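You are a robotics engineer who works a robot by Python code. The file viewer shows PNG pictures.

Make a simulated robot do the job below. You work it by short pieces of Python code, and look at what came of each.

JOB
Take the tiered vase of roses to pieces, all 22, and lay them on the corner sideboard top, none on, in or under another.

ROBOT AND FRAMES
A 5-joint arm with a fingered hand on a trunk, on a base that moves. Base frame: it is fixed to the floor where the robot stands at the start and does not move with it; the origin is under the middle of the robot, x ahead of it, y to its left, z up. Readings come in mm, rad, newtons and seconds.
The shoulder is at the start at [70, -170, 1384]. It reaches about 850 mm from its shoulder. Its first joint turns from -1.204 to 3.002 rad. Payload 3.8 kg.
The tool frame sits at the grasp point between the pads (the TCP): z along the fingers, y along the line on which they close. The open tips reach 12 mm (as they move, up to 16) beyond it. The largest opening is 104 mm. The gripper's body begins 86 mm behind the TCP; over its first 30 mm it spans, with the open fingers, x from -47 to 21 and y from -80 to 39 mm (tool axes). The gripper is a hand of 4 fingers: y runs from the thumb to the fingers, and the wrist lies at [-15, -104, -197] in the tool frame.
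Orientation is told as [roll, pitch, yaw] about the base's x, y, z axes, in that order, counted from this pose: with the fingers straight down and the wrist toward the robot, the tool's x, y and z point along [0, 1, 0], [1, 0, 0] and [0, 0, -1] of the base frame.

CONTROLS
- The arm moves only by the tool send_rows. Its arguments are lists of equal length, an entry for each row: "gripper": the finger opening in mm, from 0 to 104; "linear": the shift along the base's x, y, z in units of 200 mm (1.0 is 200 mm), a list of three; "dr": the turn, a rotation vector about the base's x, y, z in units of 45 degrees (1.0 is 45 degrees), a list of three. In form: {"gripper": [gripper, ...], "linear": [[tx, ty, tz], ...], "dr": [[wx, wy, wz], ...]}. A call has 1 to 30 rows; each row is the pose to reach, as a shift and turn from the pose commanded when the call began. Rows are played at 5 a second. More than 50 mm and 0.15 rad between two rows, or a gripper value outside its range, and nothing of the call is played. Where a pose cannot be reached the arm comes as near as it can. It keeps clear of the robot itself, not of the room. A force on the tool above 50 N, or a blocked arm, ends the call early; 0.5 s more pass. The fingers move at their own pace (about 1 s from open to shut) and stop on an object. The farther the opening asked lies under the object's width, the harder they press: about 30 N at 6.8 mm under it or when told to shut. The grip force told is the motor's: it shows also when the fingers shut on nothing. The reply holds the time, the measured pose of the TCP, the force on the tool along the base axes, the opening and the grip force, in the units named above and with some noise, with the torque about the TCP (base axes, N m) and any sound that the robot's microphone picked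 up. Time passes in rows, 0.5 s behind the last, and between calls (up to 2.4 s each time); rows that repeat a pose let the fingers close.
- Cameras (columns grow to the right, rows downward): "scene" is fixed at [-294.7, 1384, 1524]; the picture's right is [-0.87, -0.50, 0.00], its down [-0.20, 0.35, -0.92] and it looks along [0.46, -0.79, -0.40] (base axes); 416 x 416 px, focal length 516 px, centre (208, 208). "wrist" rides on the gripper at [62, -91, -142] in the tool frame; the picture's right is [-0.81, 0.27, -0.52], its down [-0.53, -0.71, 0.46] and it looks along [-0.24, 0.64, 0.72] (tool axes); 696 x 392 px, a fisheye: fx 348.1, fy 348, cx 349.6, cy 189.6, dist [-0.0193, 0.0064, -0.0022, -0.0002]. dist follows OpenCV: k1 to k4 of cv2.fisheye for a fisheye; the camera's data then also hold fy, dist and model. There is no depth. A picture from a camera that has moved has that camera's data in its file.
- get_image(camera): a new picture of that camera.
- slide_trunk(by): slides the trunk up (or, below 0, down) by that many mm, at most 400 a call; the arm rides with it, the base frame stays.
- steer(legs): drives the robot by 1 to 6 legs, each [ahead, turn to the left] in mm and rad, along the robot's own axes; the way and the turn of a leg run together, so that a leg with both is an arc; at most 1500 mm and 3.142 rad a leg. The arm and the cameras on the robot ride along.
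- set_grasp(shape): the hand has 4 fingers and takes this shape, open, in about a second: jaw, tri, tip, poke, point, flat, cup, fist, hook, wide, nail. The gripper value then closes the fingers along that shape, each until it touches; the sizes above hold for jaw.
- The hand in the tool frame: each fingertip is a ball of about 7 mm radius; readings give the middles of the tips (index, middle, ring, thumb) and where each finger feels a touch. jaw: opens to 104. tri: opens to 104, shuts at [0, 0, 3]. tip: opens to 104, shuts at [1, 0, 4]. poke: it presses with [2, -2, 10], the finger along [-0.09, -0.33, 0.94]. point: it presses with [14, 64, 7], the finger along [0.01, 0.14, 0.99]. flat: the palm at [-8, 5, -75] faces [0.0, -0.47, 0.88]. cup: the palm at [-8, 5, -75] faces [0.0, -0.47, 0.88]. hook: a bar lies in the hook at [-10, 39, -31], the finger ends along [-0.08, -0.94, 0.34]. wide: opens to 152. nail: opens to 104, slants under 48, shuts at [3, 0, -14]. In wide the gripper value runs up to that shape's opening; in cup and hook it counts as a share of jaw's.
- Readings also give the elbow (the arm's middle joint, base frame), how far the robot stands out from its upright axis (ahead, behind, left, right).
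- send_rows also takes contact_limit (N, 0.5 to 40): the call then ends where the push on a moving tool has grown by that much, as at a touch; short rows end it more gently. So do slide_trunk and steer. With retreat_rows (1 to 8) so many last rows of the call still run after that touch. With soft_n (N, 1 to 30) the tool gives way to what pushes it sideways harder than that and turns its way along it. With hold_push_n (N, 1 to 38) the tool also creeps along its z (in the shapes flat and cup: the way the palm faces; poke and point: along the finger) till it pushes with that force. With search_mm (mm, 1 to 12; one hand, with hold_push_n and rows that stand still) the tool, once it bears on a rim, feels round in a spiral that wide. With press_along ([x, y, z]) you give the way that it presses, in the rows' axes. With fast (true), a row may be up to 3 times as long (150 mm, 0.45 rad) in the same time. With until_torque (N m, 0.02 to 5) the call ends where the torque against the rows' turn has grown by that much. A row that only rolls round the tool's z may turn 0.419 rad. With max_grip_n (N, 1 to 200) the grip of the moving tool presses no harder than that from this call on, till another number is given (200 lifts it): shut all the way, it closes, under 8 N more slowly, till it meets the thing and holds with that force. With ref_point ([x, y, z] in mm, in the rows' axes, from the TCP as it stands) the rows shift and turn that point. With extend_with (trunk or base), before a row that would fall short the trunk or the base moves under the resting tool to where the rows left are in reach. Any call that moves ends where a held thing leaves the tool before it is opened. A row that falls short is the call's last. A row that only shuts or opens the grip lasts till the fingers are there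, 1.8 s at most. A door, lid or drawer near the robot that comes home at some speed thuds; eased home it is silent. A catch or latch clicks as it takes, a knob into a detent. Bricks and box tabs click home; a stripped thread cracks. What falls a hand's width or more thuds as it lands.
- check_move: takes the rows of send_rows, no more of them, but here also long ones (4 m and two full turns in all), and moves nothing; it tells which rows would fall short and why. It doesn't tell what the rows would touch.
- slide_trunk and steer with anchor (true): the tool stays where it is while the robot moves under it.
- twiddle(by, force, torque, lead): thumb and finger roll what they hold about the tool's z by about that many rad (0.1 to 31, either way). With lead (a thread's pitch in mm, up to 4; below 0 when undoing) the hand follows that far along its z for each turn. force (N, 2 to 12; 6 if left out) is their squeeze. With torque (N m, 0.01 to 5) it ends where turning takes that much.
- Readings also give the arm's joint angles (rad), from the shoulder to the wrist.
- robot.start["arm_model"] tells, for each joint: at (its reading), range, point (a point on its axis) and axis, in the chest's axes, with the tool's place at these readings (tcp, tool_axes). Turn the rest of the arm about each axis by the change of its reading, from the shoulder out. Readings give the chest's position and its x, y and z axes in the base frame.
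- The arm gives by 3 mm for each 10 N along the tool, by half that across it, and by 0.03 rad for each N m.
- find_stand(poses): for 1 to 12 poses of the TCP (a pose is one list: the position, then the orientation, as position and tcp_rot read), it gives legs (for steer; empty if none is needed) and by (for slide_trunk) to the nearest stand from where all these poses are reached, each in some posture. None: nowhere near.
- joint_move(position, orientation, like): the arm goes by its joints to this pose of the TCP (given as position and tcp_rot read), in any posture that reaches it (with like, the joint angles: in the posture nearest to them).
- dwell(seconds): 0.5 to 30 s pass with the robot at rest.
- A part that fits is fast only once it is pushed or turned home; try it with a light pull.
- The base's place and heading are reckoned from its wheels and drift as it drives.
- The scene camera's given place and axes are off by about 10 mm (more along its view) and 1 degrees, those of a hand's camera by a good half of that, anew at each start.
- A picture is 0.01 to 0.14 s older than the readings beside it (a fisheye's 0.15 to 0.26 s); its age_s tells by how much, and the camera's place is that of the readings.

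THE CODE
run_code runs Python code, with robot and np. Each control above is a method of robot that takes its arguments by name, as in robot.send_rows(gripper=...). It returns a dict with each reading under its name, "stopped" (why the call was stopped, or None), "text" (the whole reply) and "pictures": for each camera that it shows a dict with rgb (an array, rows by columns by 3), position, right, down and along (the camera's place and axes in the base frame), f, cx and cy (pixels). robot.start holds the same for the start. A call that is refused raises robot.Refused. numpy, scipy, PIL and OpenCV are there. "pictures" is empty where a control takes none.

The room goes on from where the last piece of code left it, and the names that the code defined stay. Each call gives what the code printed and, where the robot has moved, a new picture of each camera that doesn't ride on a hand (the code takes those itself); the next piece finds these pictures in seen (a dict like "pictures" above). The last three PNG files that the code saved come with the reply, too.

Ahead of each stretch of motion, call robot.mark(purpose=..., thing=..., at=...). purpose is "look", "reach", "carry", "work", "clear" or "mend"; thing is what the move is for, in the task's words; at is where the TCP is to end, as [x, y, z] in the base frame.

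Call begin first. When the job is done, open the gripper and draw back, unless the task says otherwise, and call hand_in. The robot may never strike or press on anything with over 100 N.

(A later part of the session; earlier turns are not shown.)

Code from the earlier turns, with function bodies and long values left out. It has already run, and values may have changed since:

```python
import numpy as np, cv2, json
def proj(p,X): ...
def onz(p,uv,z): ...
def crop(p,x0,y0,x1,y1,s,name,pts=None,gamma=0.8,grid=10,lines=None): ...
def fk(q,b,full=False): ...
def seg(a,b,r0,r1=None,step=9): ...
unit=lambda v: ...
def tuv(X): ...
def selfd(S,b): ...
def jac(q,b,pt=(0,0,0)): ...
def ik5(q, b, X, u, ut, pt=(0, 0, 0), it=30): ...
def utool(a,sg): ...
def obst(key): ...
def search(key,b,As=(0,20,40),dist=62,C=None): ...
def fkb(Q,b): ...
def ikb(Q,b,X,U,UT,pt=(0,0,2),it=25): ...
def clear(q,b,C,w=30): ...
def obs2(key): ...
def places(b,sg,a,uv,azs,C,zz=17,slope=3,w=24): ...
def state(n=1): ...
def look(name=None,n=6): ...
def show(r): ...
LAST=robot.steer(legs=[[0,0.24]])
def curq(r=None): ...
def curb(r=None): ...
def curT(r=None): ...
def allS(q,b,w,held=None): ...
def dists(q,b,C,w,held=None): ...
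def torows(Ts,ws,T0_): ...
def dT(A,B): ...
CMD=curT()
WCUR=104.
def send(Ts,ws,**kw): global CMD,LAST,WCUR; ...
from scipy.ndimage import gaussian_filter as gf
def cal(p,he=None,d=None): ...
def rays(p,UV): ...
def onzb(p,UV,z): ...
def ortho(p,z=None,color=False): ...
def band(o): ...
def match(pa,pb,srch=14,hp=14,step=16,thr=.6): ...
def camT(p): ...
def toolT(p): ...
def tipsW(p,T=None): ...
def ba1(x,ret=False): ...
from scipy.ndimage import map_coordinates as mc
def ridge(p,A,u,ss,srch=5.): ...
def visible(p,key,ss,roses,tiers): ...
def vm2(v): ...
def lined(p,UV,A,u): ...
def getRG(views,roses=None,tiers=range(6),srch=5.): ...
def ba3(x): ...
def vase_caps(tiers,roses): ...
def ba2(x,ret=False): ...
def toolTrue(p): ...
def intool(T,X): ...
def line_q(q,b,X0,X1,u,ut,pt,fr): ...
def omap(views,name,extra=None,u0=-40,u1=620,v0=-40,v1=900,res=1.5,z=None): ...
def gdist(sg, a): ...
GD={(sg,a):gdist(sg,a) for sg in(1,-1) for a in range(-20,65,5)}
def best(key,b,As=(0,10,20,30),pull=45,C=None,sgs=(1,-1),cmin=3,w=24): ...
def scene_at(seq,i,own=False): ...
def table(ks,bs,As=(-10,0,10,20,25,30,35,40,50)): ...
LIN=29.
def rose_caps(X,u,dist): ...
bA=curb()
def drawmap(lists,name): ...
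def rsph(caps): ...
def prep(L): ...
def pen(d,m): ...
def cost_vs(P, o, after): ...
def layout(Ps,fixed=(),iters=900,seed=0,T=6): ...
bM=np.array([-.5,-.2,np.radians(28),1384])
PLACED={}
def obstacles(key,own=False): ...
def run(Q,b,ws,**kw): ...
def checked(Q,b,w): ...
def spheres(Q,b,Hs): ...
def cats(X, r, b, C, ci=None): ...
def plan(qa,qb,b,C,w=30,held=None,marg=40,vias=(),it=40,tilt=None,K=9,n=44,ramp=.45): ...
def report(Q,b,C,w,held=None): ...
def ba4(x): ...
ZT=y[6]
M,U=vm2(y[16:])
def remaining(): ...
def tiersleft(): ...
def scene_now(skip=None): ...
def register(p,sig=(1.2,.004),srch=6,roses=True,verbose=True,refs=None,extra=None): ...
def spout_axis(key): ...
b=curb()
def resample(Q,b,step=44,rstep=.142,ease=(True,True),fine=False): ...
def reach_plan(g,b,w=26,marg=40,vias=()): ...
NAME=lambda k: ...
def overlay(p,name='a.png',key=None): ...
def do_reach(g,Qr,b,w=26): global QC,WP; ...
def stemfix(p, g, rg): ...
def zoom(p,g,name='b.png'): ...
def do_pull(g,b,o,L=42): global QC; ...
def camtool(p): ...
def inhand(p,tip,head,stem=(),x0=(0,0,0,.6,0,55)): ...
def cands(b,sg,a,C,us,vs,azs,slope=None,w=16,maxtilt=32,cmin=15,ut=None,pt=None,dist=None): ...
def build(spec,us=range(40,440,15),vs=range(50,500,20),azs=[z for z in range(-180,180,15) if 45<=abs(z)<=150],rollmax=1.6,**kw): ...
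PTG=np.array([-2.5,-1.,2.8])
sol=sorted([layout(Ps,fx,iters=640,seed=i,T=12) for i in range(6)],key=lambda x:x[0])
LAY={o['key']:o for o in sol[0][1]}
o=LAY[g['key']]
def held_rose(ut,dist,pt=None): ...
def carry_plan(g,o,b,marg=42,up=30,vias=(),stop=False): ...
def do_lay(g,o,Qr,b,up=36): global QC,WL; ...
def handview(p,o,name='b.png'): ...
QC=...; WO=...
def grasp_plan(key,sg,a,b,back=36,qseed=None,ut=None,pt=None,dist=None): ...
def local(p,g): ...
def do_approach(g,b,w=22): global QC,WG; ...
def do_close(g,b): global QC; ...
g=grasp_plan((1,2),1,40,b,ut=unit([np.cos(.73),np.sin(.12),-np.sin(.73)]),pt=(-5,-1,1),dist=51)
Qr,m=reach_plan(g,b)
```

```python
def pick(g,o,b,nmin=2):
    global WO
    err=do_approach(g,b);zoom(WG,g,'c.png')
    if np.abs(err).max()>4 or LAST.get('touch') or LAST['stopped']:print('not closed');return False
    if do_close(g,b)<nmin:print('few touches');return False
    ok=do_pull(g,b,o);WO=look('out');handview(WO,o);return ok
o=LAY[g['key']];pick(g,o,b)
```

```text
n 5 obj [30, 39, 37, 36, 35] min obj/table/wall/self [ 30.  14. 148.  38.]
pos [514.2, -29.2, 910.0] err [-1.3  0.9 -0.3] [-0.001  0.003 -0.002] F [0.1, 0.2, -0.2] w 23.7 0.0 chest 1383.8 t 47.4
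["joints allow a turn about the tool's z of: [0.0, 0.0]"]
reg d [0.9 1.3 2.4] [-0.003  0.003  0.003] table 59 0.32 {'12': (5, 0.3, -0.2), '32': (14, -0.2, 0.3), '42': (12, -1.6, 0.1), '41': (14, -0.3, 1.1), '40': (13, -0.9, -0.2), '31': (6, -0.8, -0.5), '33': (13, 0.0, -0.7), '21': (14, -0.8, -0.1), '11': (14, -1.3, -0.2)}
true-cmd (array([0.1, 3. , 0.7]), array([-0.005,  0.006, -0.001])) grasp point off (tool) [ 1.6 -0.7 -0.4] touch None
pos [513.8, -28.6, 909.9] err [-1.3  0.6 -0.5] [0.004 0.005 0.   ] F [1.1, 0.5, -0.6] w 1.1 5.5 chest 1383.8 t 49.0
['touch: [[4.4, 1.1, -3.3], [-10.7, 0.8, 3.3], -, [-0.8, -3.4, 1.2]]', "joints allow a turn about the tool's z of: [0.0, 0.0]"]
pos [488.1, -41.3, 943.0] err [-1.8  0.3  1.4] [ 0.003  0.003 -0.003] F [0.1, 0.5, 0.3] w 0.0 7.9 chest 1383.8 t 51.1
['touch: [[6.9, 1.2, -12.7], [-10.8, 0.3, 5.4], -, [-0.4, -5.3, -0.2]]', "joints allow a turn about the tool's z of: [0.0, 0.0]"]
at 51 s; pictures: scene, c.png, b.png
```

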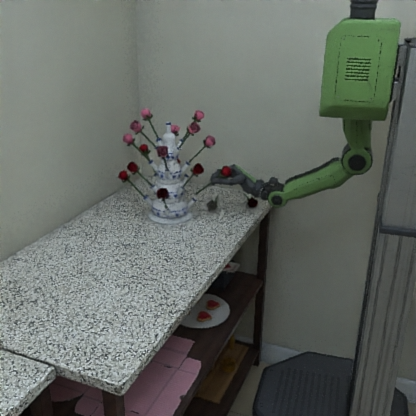

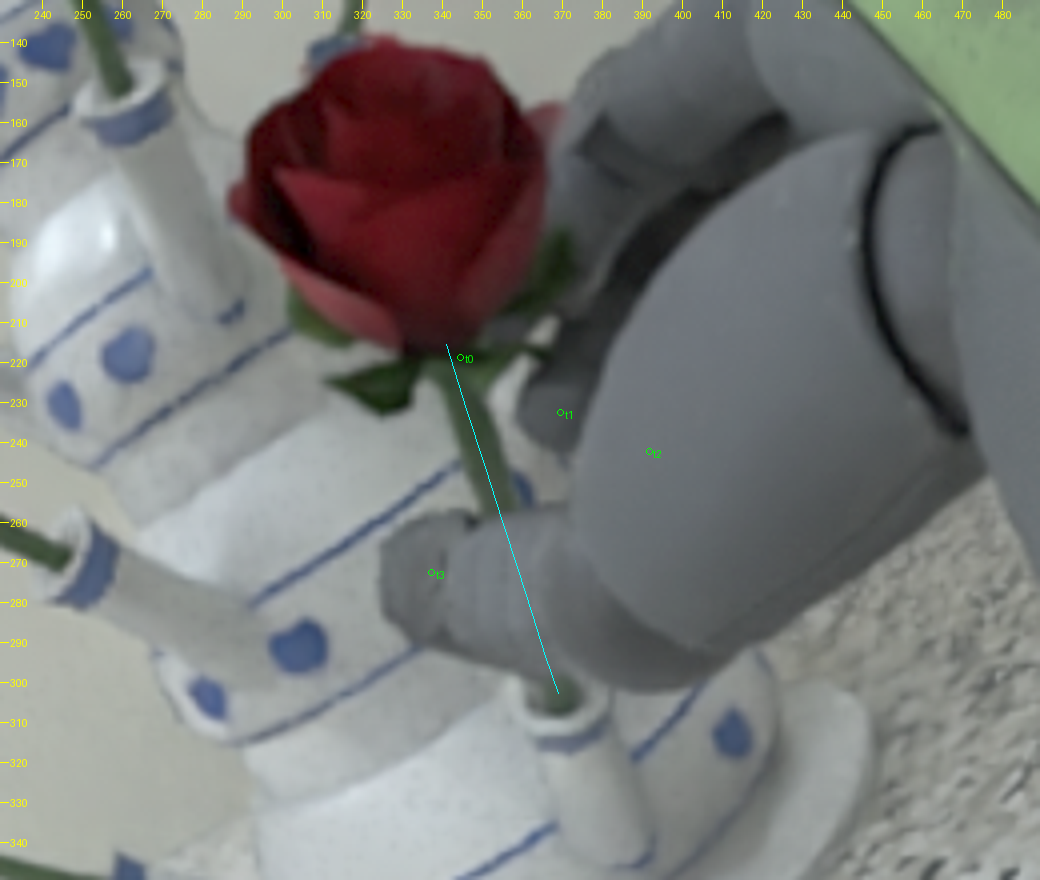

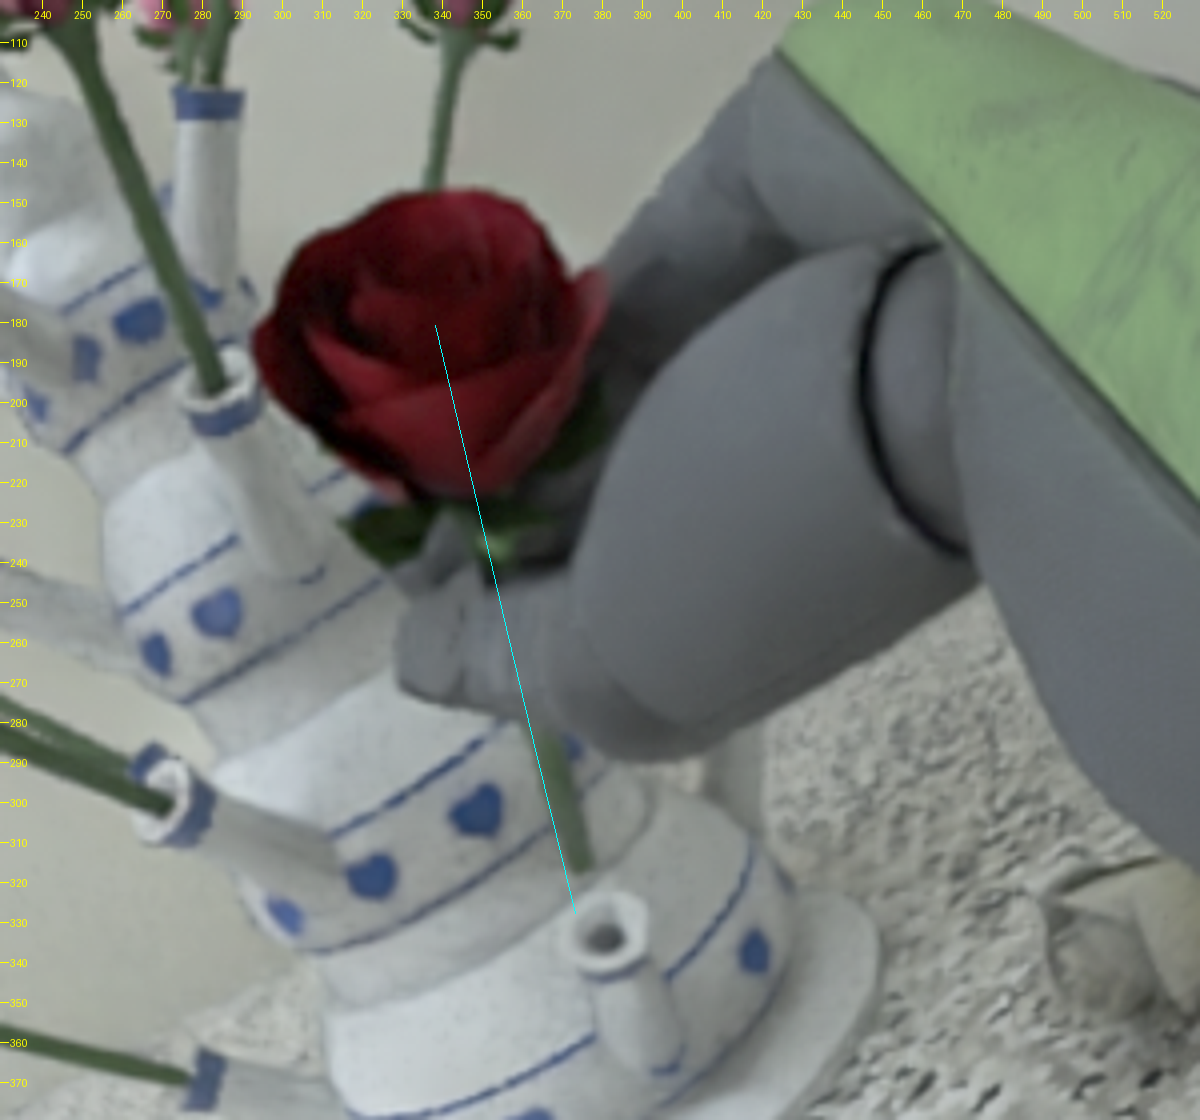

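```python
def respot(o,ut,pt,dist,b,du=(0,),dv=(0,),daz=(0,)):
    L=cands(b,o['sg'],o['a'],scene_now(),o['g'][0]+np.array(du),o['g'][1]+np.array(dv),o['g'][2]+np.array(daz),ut=ut,pt=pt,dist=dist,cmin=8,maxtilt=36)
    L.sort(key=lambda x:np.abs(x['q']-o['q']).sum()+np.abs(x['g']-o['g']).sum()*.02+.02*max(25-x['c'],0));n=L[0];n['key']=o['key'];print('spot',n['g'],'c %.0f drop %.0f tilt %.0f'%(n['c'],n['drop'],n['tilt']));return n
x_,ut_=inhand(WO,(375,317),(336,186),[(366,290)],x0=(-5,-2,0,.75,0,51))
o=respot(o,unit([np.cos(.78),.06,-np.sin(.78)]),np.array([-5,-2,0.]),51,b,daz=(0,5,10));Qr,m=carry_plan(g,o,b)
if m[0]>5 and m[2]>8 and checked(Qr,b,0):do_lay(g,o,Qr,b)
```

```text
pt [-3.5 -0.8 -1. ] a 45.0 side 3.0 dist 53.0 cost 0.8 head [ 30.   2. -34.]
spot [145. 110. 125.] c 24 drop 8 tilt 21
n 15 obj [11, 24, 40, 41, 38, 41, 46, 52, 53, 52, 53, 54, 49, 49, 40] min obj/table/wall/self [11. 36. 32. 46.]
pos [518.9, -215.5, 819.9] err [-0.9  0.5  0. ] [ 0.001 -0.002  0.001] F [0.5, -0.2, -0.2] w 0.0 7.7 chest 1383.8 t 55.3
['touch: [[6.9, 0.3, -11.9], [-9.4, -0.3, 4.4], -, [-0.2, -5.0, -0.4]]', "joints allow a turn about the tool's z of: [0.0, 0.0]"]
pos [518.1, -214.7, 855.7] err [-1.6  1.4 -0.1] [ 0.004  0.005 -0.002] F [-0.3, -0.5, 0.1] w 22.8 0.1 chest 1383.8 t 57.4
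["joints allow a turn about the tool's z of: [0.0, 0.0]"]
at 57 s; pictures: scene, l.png
```

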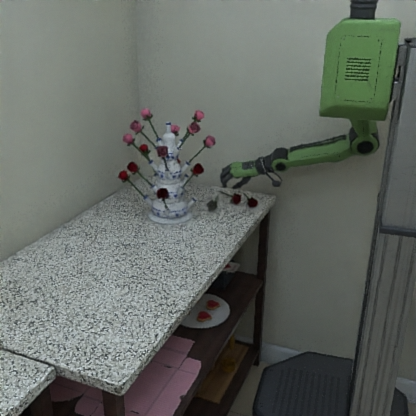

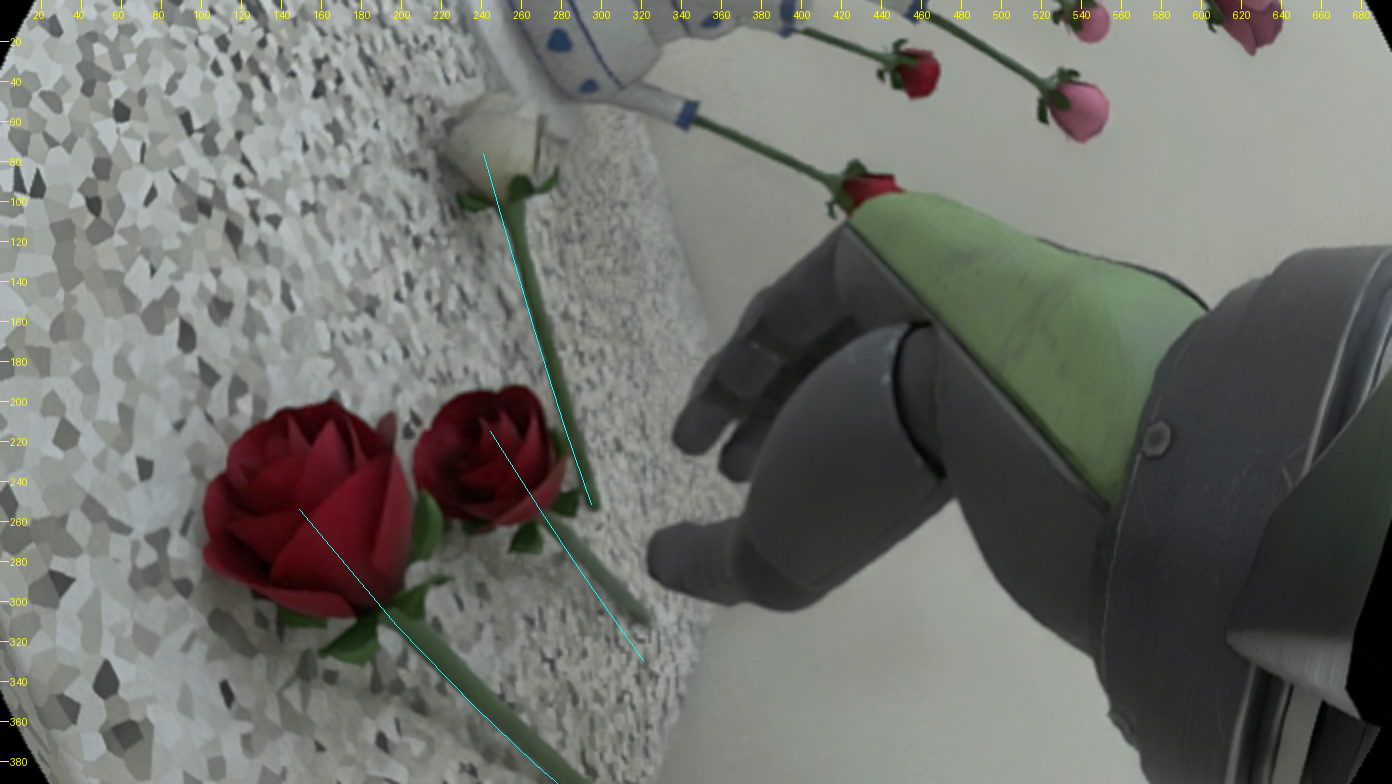

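```python
def seen_at(key,p,head,tip):
    q=cal(p);h=onz(q,head,ZT+17);t=onz(q,tip,ZT+3);u=unit(h-t);old=PLACED[key]['caps']
    print(key,'len %.0f'%np.linalg.norm(h-t),'head',tuv(h).round(),tuv(old[0,3:6]).round(),'tip',tuv(t).round(),tuv(old[0,:3]).round())
    PLACED[key]['caps']=np.array([[*(h-132*u),*h,3],[*(h-5*u),*(h+2*u),20]]);PLACED[key]['rs']=rsph(PLACED[key]['caps'])
register(WL);seen_at((1,2),WL,(243,227),(322,308))
g=grasp_plan((3,2),1,0,b);g5=grasp_plan((3,2),1,5,b);g10=grasp_plan((3,2),1,10,b)
Qr,m=reach_plan(g5,b)
```

```text
reg d [-1.6 -0.5 -1.1] [ 0.003 -0.003 -0.001] table 126 0.17 {'13': (14, 0.5, -0.2), '33': (14, 0.3, -0.2), '23': (13, 0.7, -0.1)}
(1, 2) len 133 head [[107. 145.]] [[117. 150.]] tip [[205.  56.]] [[191.  45.]]
(3, 2) grasp (26, 1, 0, 2) e 0.00 0.00 [0.084 0.031 0.959 1.249 1.737] clear [ 27.  30. 172.  32.] pre [0.049 0.088 0.933 1.317 1.781] 14 -0.25 z [0.37 0.72 0.58]
(3, 2) grasp (27, 1, 5, 2) e 0.00 0.00 [0.02  0.035 1.087 1.115 1.687] clear [ 26.  42. 168.  34.] pre [0.015 0.09  0.994 1.218 1.728] 21 0 z [0.43 0.74 0.52]
(3, 2) grasp (28, 1, 10, 2) e 0.00 0.00 [-0.038  0.04   1.207  0.984  1.637] clear [ 27.  56. 164.  35.] pre [-0.019  0.09   1.067  1.109  1.674] 24 0.25 z [0.48 0.76 0.45]
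n 21 obj [30, 44, 55, 65, 66, 65, 67, 62, 60, 60, 56, 51, 47, 43, 40, 37, 33, 27, 23, 21, 21] min obj/table/wall/self [21. 21. 35. 45.]
at 57 s; pictures: none, as the robot has not moved
```

```python
g=g5;o=respot(LAY[(3,2)],g['ut'],g['pt0'],g['dist'],b,du=(-10,0,10),dv=(-10,0),daz=(-10,0,10))
if checked(Qr,b,26):
    do_reach(g,Qr,b)
    if len(g['rg'])>1 and np.abs(WP['d'][:3]).max()<6:pick(g,o,b)
```

```text
spot [ 75. 280.  90.] c 12 drop 4 tilt -22
pos [515.1, -46.0, 1017.9] err [-2.2  1.7 -0.4] [ 0.001  0.005 -0.   ] F [-0.3, 0.0, -0.8] w 24.8 0.0 chest 1383.8 t 61.9
["joints allow a turn about the tool's z of: [0.0, -0.349]"]
reg d [-0.7  2.5  0.1] [-0.004 -0.001 -0.004] table 2 1.33 {'32': (5, -0.1, 0.5), '42': (13, -1.6, 0.2), '41': (11, -0.6, 1.3), '31': (13, -0.6, 0.2), '20': (13, -0.8, 0.2), '23': (8, -0.6, -0.7)}
true-cmd (array([-1.4,  2.9,  1.6]), array([-0.004,  0.003, -0.005]))
n 5 obj [30, 31, 28, 27, 27] min obj/table/wall/self [ 27.  26. 154.  35.]
pos [530.9, -23.4, 1038.7] err [-1.3  1.4  1. ] [ 0.001  0.    -0.   ] F [0.0, -0.1, -0.4] w 21.8 0.2 chest 1383.8 t 63.1
["joints allow a turn about the tool's z of: [0.0, -0.349]"]
reg d [0.3 2.7 0.5] [ 0.003 -0.002 -0.   ] table 3 0.13 {'32': (6, 0.8, -0.1), '42': (10, -0.3, -0.5), '41': (13, -1.0, 0.8), '40': (4, -0.0, 1.1), '31': (14, -1.0, -0.0), '20': (14, -0.1, -0.4)}
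true-cmd (array([-0.6,  3.1,  1.6]), array([ 0.001,  0.002, -0.002])) grasp point off (tool) [ 0.5 -0.5 -0.4] touch None
pos [530.9, -23.7, 1038.5] err [-0.9  1.1  1.1] [0.005 0.001 0.001] F [0.3, -1.7, 0.4] w 2.5 8.8 chest 1383.8 t 64.4
['touch: [[6.3, 0.4, 2.3], [-11.4, -0.3, 3.0], [-28.0, -0.4, 3.1], [0.2, -5.2, 1.9]]', "joints allow a turn about the tool's z of: [0.0, -0.349]"]
pos [505.8, -36.5, 1069.3] err [-1.   0.6  0.5] [0.005 0.003 0.001] F [0.2, 0.4, 1.2] w 1.5 7.9 chest 1383.8 t 66.4
['touch: [[6.2, 0.9, -0.3], [-11.1, 0.5, 2.9], [-26.3, -2.2, 4.3], [-0.7, -5.0, 0.9]]', "joints allow a turn about the tool's z of: [0.0, -0.349]"]
at 66 s; pictures: scene, a.png, c.png, b.png
```

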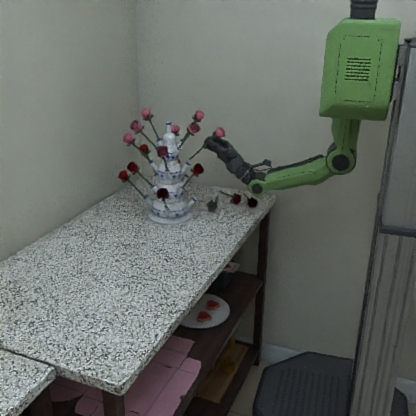

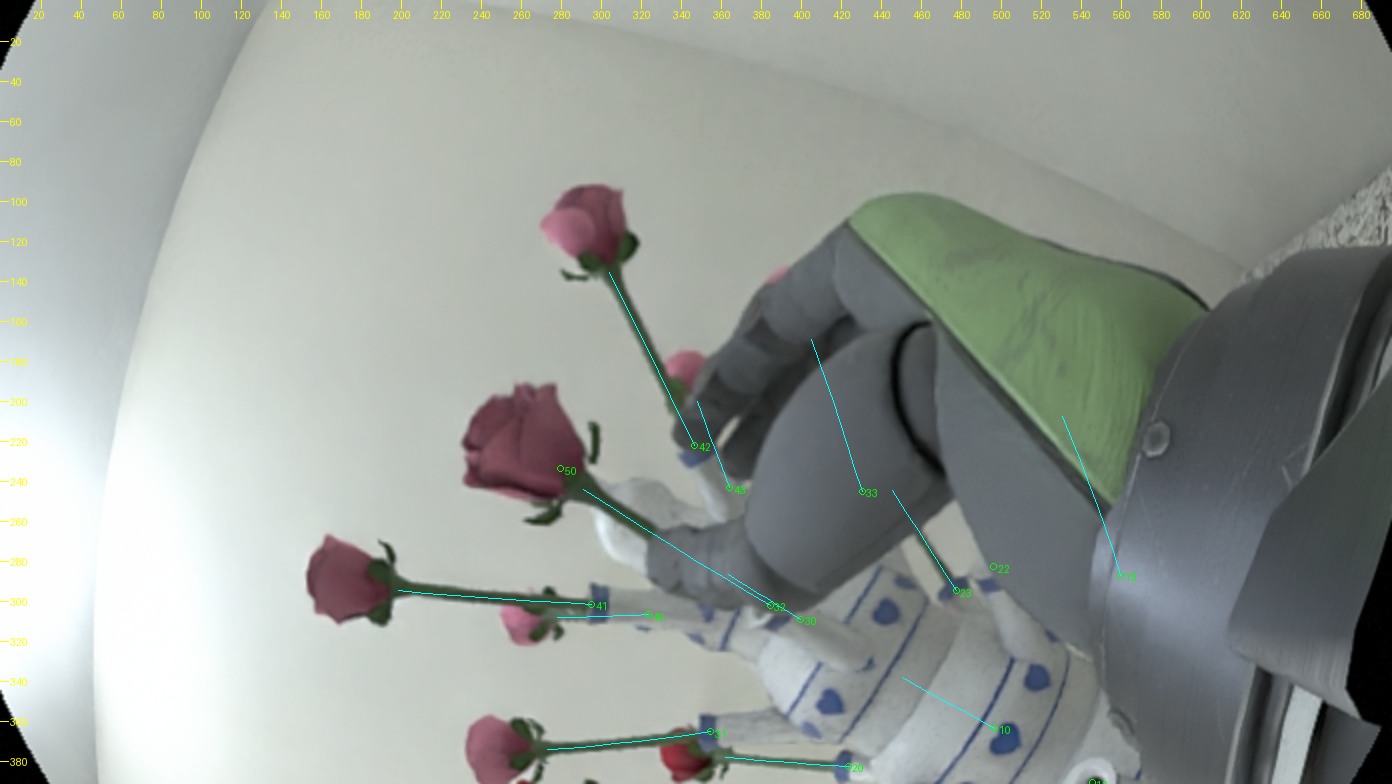

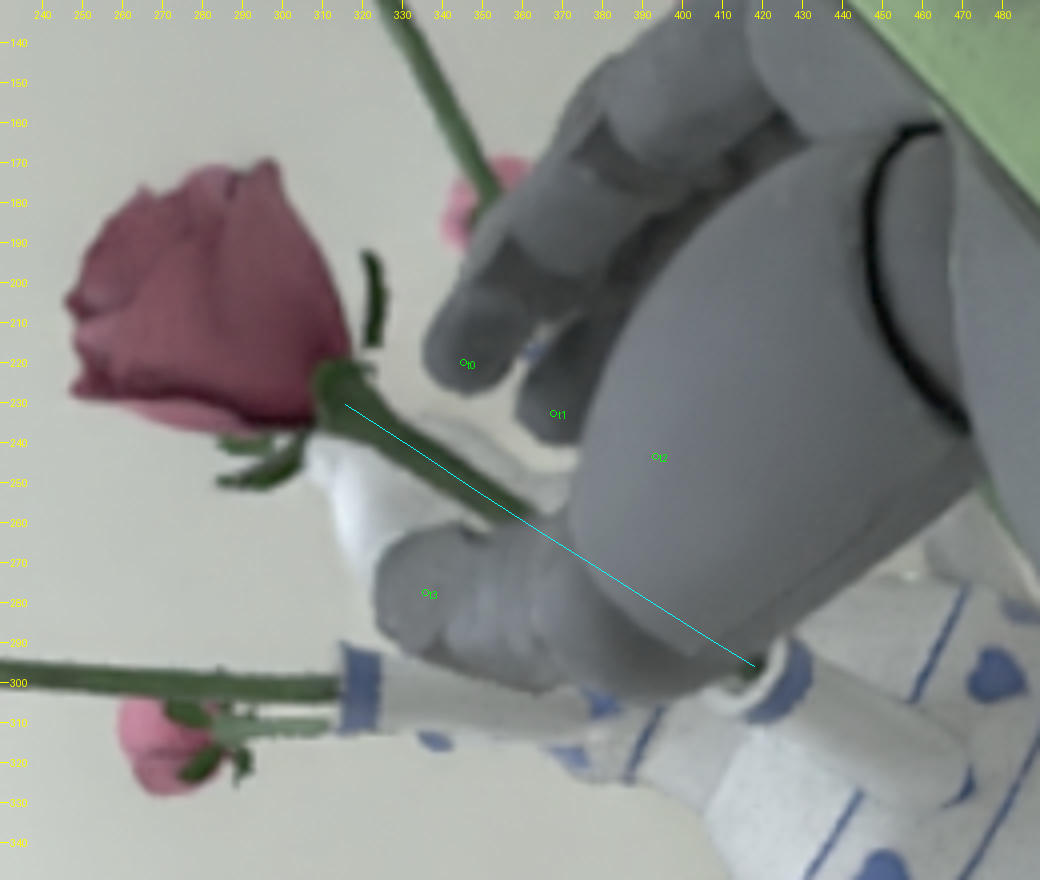

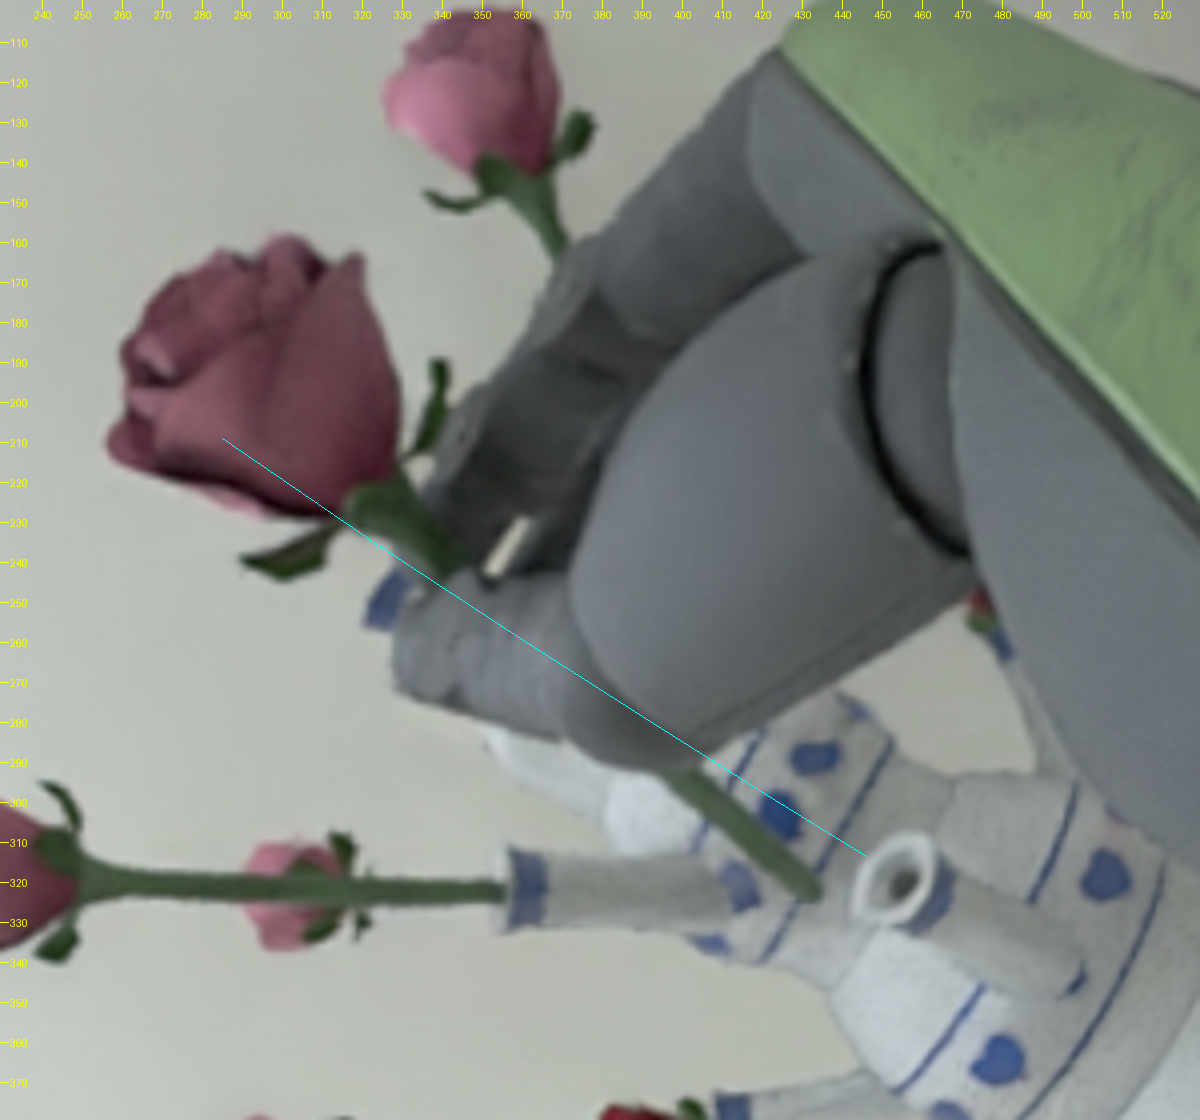

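```python
def autohand(p,g,verbose=True):
    q=camtool(p);im=p['rgb'].astype(float);G=gf(np.clip((im[...,1]-(im[...,0]+im[...,2])/2)/(im.mean(2)+25),0,.25),1.5);sg=g['sg'];bst=(-1,)
    ss=np.r_[np.arange(-LIN+2,g['dist']+26,2.)]-g['dist'];ss=ss[ss<80-g['dist']];so_=np.array([-LIN-4,-LIN-7.])-g['dist']
    for a in np.arange(-25,60,1.):
        for sd in np.arange(-8,14,2.):
            ut=np.array([sg*np.cos(np.radians(a))*np.cos(np.radians(sd)),np.sin(np.radians(sd)),-np.sin(np.radians(a))*np.cos(np.radians(sd))])
            for dz in(-6,-4.5,-3,-1.5,0,1.5):
                pt=np.array([-2.5,-1.3,2.8+dz]);uv=proj(q,pt+np.outer(np.r_[ss,so_],ut));v=mc(G,uv.T[::-1],order=1);sc=v[:-2].sum()-v[-2:].sum()*1.5-.004*abs(sd-2)-.01*abs(dz)
                if sc>bst[0]:bst=(sc,a,sd,pt,ut)
    if verbose:print('in hand: score %.2f a %.0f side %.0f'%bst[:3],bst[3])
    return bst
h_=autohand(WO,g);inhand(WO,(432,322),(293,197),[(337,238),(403,296)],x0=(-3,-1,1,.2,0,57))
spec2=[((4,2),bA,[(1,10),(-1,10)]),((4,3),bA,[(-1,10)]),((1,3),bM,[(1,10)]),((4,1),bM,[(1,10)]),((4,0),bM,[(1,10)])]
Ps=build([((3,2),bA,[(1,15)])],ut=h_[4],pt=h_[3],dist=g['dist'])+build(spec2);fx=list(PLACED.values())
sol=sorted([layout(Ps,fx,iters=480,seed=i,T=12) for i in range(6)],key=lambda x:x[0]);print([round(x[0],1) for x in sol])
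drawmap([(round(x[0]),x[1]+fx) for x in sol],'m.png')
for o in sol[0][1]:print(o['key'],o['sg'],o['g'],'c %.0f drop %.0f tilt %.0f'%(o['c'],o['drop'],o['tilt']),o['q'])
```

```text
in hand: score 5.72 a 13 side 4 [-2.5 -1.3 -0.2]
pt [-2.9 -0.9  0.6] a 13.0 side 4.0 dist 55.0 cost 0.4 head [41.  2. -9.]
(3, 2) 396;(4, 2) 858;(4, 3) 455;(1, 3) 536;(4, 1) 536;(4, 0) 536;[np.float64(11.0), np.float64(11.0), np.float64(12.0), np.float64(12.1), np.float64(12.1), np.float64(18.9)]
(3, 2) 1 [235. 190.  90.] c 37 drop 4 tilt 5 [ 0.163  0.18   1.323 -0.764  0.05 ]
(4, 2) -1 [ 70. 290. -90.] c 26 drop 5 tilt -2 [-0.249  0.001  1.83  -0.96   0.152]
(4, 3) -1 [ 325.  110. -105.] c 48 drop 5 tilt 23 [ 0.361  0.292  0.817 -0.171  0.403]
(1, 3) 1 [280. 130.  75.] c 35 drop 4 tilt 4 [ 0.105  0.509  1.226 -0.806  0.691]
(4, 1) 1 [100. 390. 120.] c 26 drop 4 tilt -13 [-0.077 -0.007  1.734 -1.231 -0.218]
(4, 0) 1 [400. 130.  90.] c 38 drop 4 tilt 24 [0.552 0.453 0.333 0.085 0.358]
at 66 s; pictures: m.png
```

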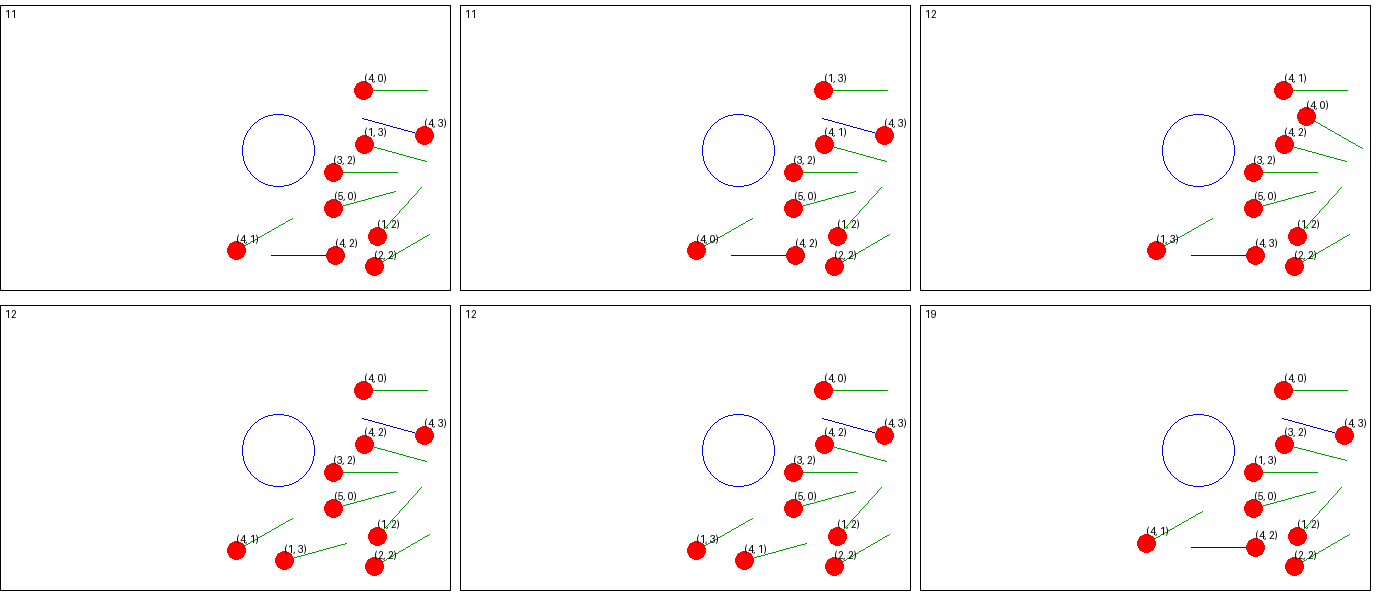

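```python
LAY={o['key']:o for o in sol[3][1]};o=LAY[(3,2)];print(o['g'])
def carry_lay(g,o,b,vias=()):
    global QC,WO
    Qr,m=carry_plan(g,o,b,stop=True,vias=vias)
    if not(m[0]>6 and m[2]>8 and m[1]>10 and checked(Qr,b,0)):print('not run');return False
    run(Qr,b,0);QC=Qr[-1];WO=look('preplace');h=autohand(WO,g);handview(WO,o)
    ang=np.degrees(np.arccos(h[4]@o['ut']));print('pivot %.0f'%ang)
    if LAST['stopped'] or ang>8 or h[0]<2.5:return False
    return do_lay(g,o,o['Qd'],b)
carry_lay(g,o,b)
```

```text
[235. 190.  90.]
n 19 obj [6, 18, 37, 43, 42, 46, 54, 60, 64, 60, 49, 44, 42, 42, 44, 42, 40, 35, 32] min obj/table/wall/self [ 6. 33. 53. 48.]
pos [600.2, -127.2, 852.0] err [-0.4  0.6  1.8] [ 0.004 -0.004 -0.001] F [-0.8, 0.6, -0.3] w 0.9 7.9 chest 1383.8 t 71.1
['touch: [[6.0, 2.1, -0.3], [-11.1, 0.6, 3.3], [-26.5, 0.0, 3.8], [-0.4, -4.2, 0.8]]', "joints allow a turn about the tool's z of: [0.0, 0.0]"]
in hand: score 6.87 a 11 side 6 [-2.5 -1.3 -1.7]
pivot 3
pos [599.8, -125.3, 819.9] err [-0.8  2.5 -0.2] [0.003 0.    0.001] F [-0.2, 0.0, 0.5] w 0.9 8.0 chest 1383.8 t 72.3
['touch: [[5.6, 1.8, 0.0], [-11.1, 1.1, 3.7], [-27.0, -0.5, 4.4], [-0.5, -3.8, 0.8]]', "joints allow a turn about the tool's z of: [0.0, 0.0]"]
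pos [599.8, -128.1, 855.6] err [-0.8 -0.3 -0.6] [-0.002  0.003  0.002] F [-0.5, -0.9, -0.6] w 23.3 0.1 chest 1383.8 t 74.4
["joints allow a turn about the tool's z of: [0.0, 0.0]"]
at 74 s; pictures: scene, b.png, l.png
```

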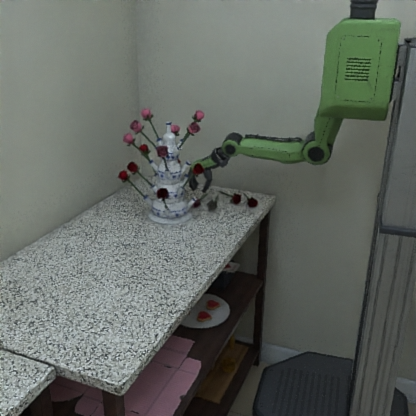

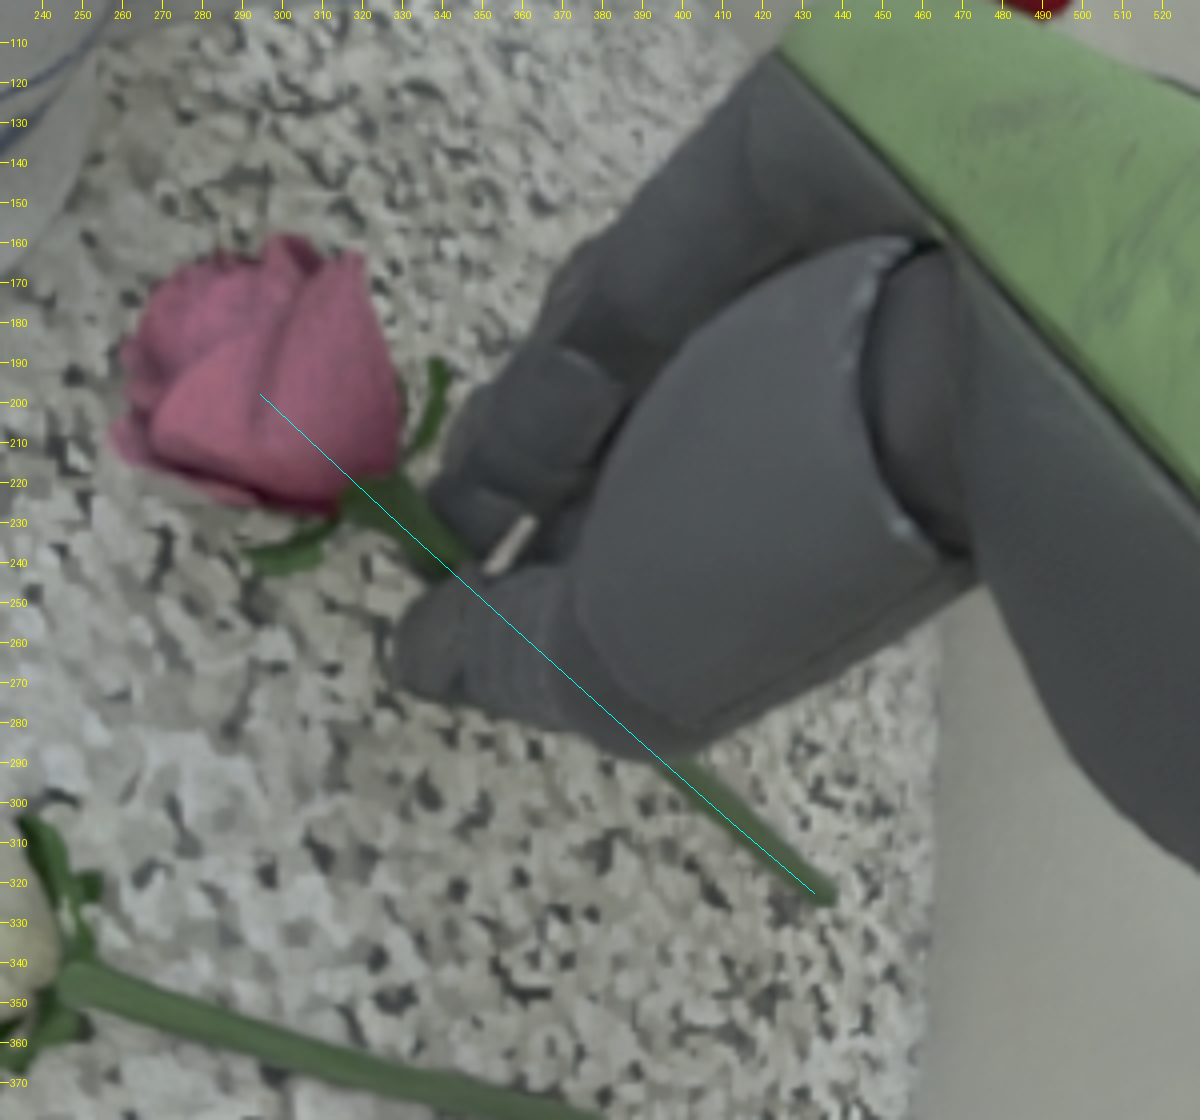

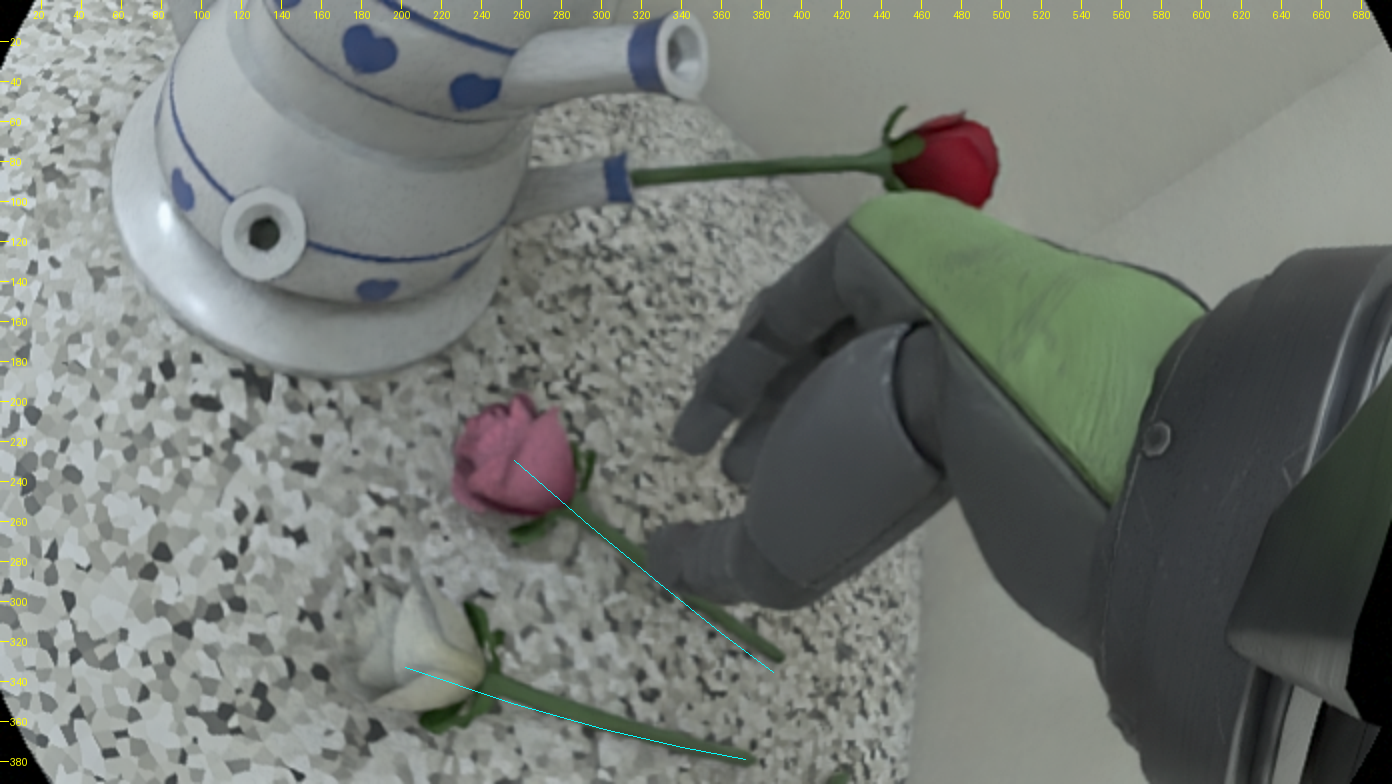

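```python
gs=[grasp_plan((4,2),sg,a,b) for sg,a in((1,5),(1,10),(1,15),(-1,0),(-1,10))]
print(LAY[4,2]['sg'],LAY[4,2]['g'])
g=gs[1];Qr,m=reach_plan(g,b)
```

```text
(4, 2) grasp (27, 1, 5, 6) e 0.00 0.00 [-0.004  0.193  1.44   0.574  2.289] clear [ 26. 135. 114.  67.] pre [-0.013  0.218  1.324  0.711  2.31 ] 24 0.25 z [0.4  0.69 0.6 ]
(4, 2) grasp (28, 1, 10, 6) e 0.00 0.00 [-0.045  0.212  1.543  0.428  2.256] clear [ 27. 152. 106.  71.] pre [-0.063  0.238  1.438  0.566  2.275] 24 0.25 z [0.45 0.72 0.52]
(4, 2) grasp (28, 1, 15, 6) e 0.00 0.00 [-0.078  0.228  1.639  0.278  2.223] clear [ 27. 170. 100.  75.] pre [-0.106  0.255  1.544  0.419  2.241] 24 0.25 z [0.5  0.75 0.44]
(4, 2) grasp (27, -1, 0, 7) e 0.00 0.00 [-0.085  0.001  1.681  0.435 -0.97 ] clear [ 26. 143. 175.  27.] pre [-0.189 -0.041  1.827  0.376 -1.004] 13 -0.5 z [ 0.96 -0.27  0.05]
(4, 2) grasp (26, -1, 10, 7) e 0.00 0.00 [-0.114  0.016  1.841  0.14  -0.845] clear [ 25. 174. 169.  30.] pre [-0.206 -0.071  1.97   0.077 -0.916] 10 -0.25 z [ 0.96 -0.23 -0.14]
1 [280. 130.  75.]
n 20 obj [29, 36, 39, 41, 45, 49, 44, 40, 39, 43, 50, 60, 60, 55, 49, 42, 35, 30, 26, 25] min obj/table/wall/self [25. 49. 76. 69.]
at 74 s; pictures: none, as the robot has not moved
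```

```python
def uts(a,sg,sd=3): return np.array([sg*np.cos(np.radians(a))*np.cos(np.radians(sd)),sg*np.sin(np.radians(sd)),-np.sin(np.radians(a))*np.cos(np.radians(sd))])
PTG=np.array([-2.5,-1.5,2.5])
def fetch(g,Qr,b):
    global hh
    o=LAY[g['key']]
    if not checked(Qr,b,26):return False
    do_reach(g,Qr,b)
    if LAST['stopped'] or len(g['rg'])<1 or np.abs(WP['d'][:3]-DB[:3]).max()>6:print('check');return False
    if not pick(g,o,b):return False
    hh=autohand(WO,g);return True
DB=np.zeros(6)
g=grasp_plan((4,2),1,10,b,ut=uts(10,1));Qr,m=reach_plan(g,b)
if m[0]>18:fetch(g,Qr,b)
```

```text
(4, 2) grasp (28, 1, 10, 6) e 0.00 0.00 [-0.026  0.211  1.499  0.496  2.211] clear [ 29. 146. 107.  71.] pre [-0.04   0.236  1.389  0.633  2.23 ] 23 0.25 z [0.43 0.73 0.53]
n 20 obj [29, 38, 39, 42, 46, 48, 43, 40, 40, 44, 52, 59, 56, 52, 48, 41, 34, 29, 25, 24] min obj/table/wall/self [24. 49. 75. 68.]
pos [580.8, -81.6, 1074.2] err [-0.5  1.5 -0.4] [-0.001  0.003 -0.   ] F [-0.1, -0.4, 0.0] w 25.7 0.0 chest 1383.8 t 78.7
["joints allow a turn about the tool's z of: [0.0, 0.0]"]
reg d [-0.5  0.9  1.8] [-0.009  0.005  0.001] table 67 0.14 {'42': (8, 1.2, 0.1), '43': (11, 0.9, -0.5), '40': (10, -0.1, 0.2), '23': (6, -1.6, 0.5)}
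true-cmd (array([-0.9,  2. ,  0.4]), array([-0.01 ,  0.007, -0.002]))
n 5 obj [35, 31, 30, 28, 28] min obj/table/wall/self [ 28. 120. 101.  72.]
pos [593.9, -67.5, 1104.2] err [-0.3  1.2  0.5] [ 0.001 -0.003 -0.001] F [-0.4, 0.9, -0.3] w 23.6 0.1 chest 1383.8 t 80.2
["joints allow a turn about the tool's z of: [0.0, 0.0]"]
reg d [1.6 1.1 1.8] [-0.001  0.001  0.004] table 65 0.14 {'42': (5, 0.5, -0.9), '43': (3, -0.2, -0.5), '40': (11, -0.2, -0.7)}
true-cmd (array([-0.4,  3.6,  1.5]), array([-0.001, -0.001,  0.001])) grasp point off (tool) [ 0.   0.2 -1.9] touch None
pos [592.5, -68.8, 1102.6] err [-1.3  0.9 -0.2] [ 0.002  0.003 -0.001] F [-0.3, -0.9, 0.7] w 0.3 7.8 chest 1383.8 t 81.9
['touch: [[6.3, 0.1, -0.2], [-9.9, -0.1, 3.2], [-27.0, -1.3, 4.5], [0.2, -6.6, 2.1]]', "joints allow a turn about the tool's z of: [0.0, 0.0]"]
pos [585.1, -95.1, 1135.9] err [0.1 1.3 1.9] [-0.001 -0.001 -0.   ] F [0.5, 0.0, -0.3] w 0.0 8.3 chest 1383.8 t 83.9
['touch: [[6.3, -0.7, -1.1], [-11.4, 0.1, 3.8], [-25.2, -0.7, 7.1], [-1.4, -4.9, 1.5]]', "joints allow a turn about the tool's z of: [0.0, 0.0]"]
in hand: score 5.33 a 17 side 4 [-2.5 -1.3 -0.2]
at 84 s; pictures: scene, a.png, c.png, b.png
```

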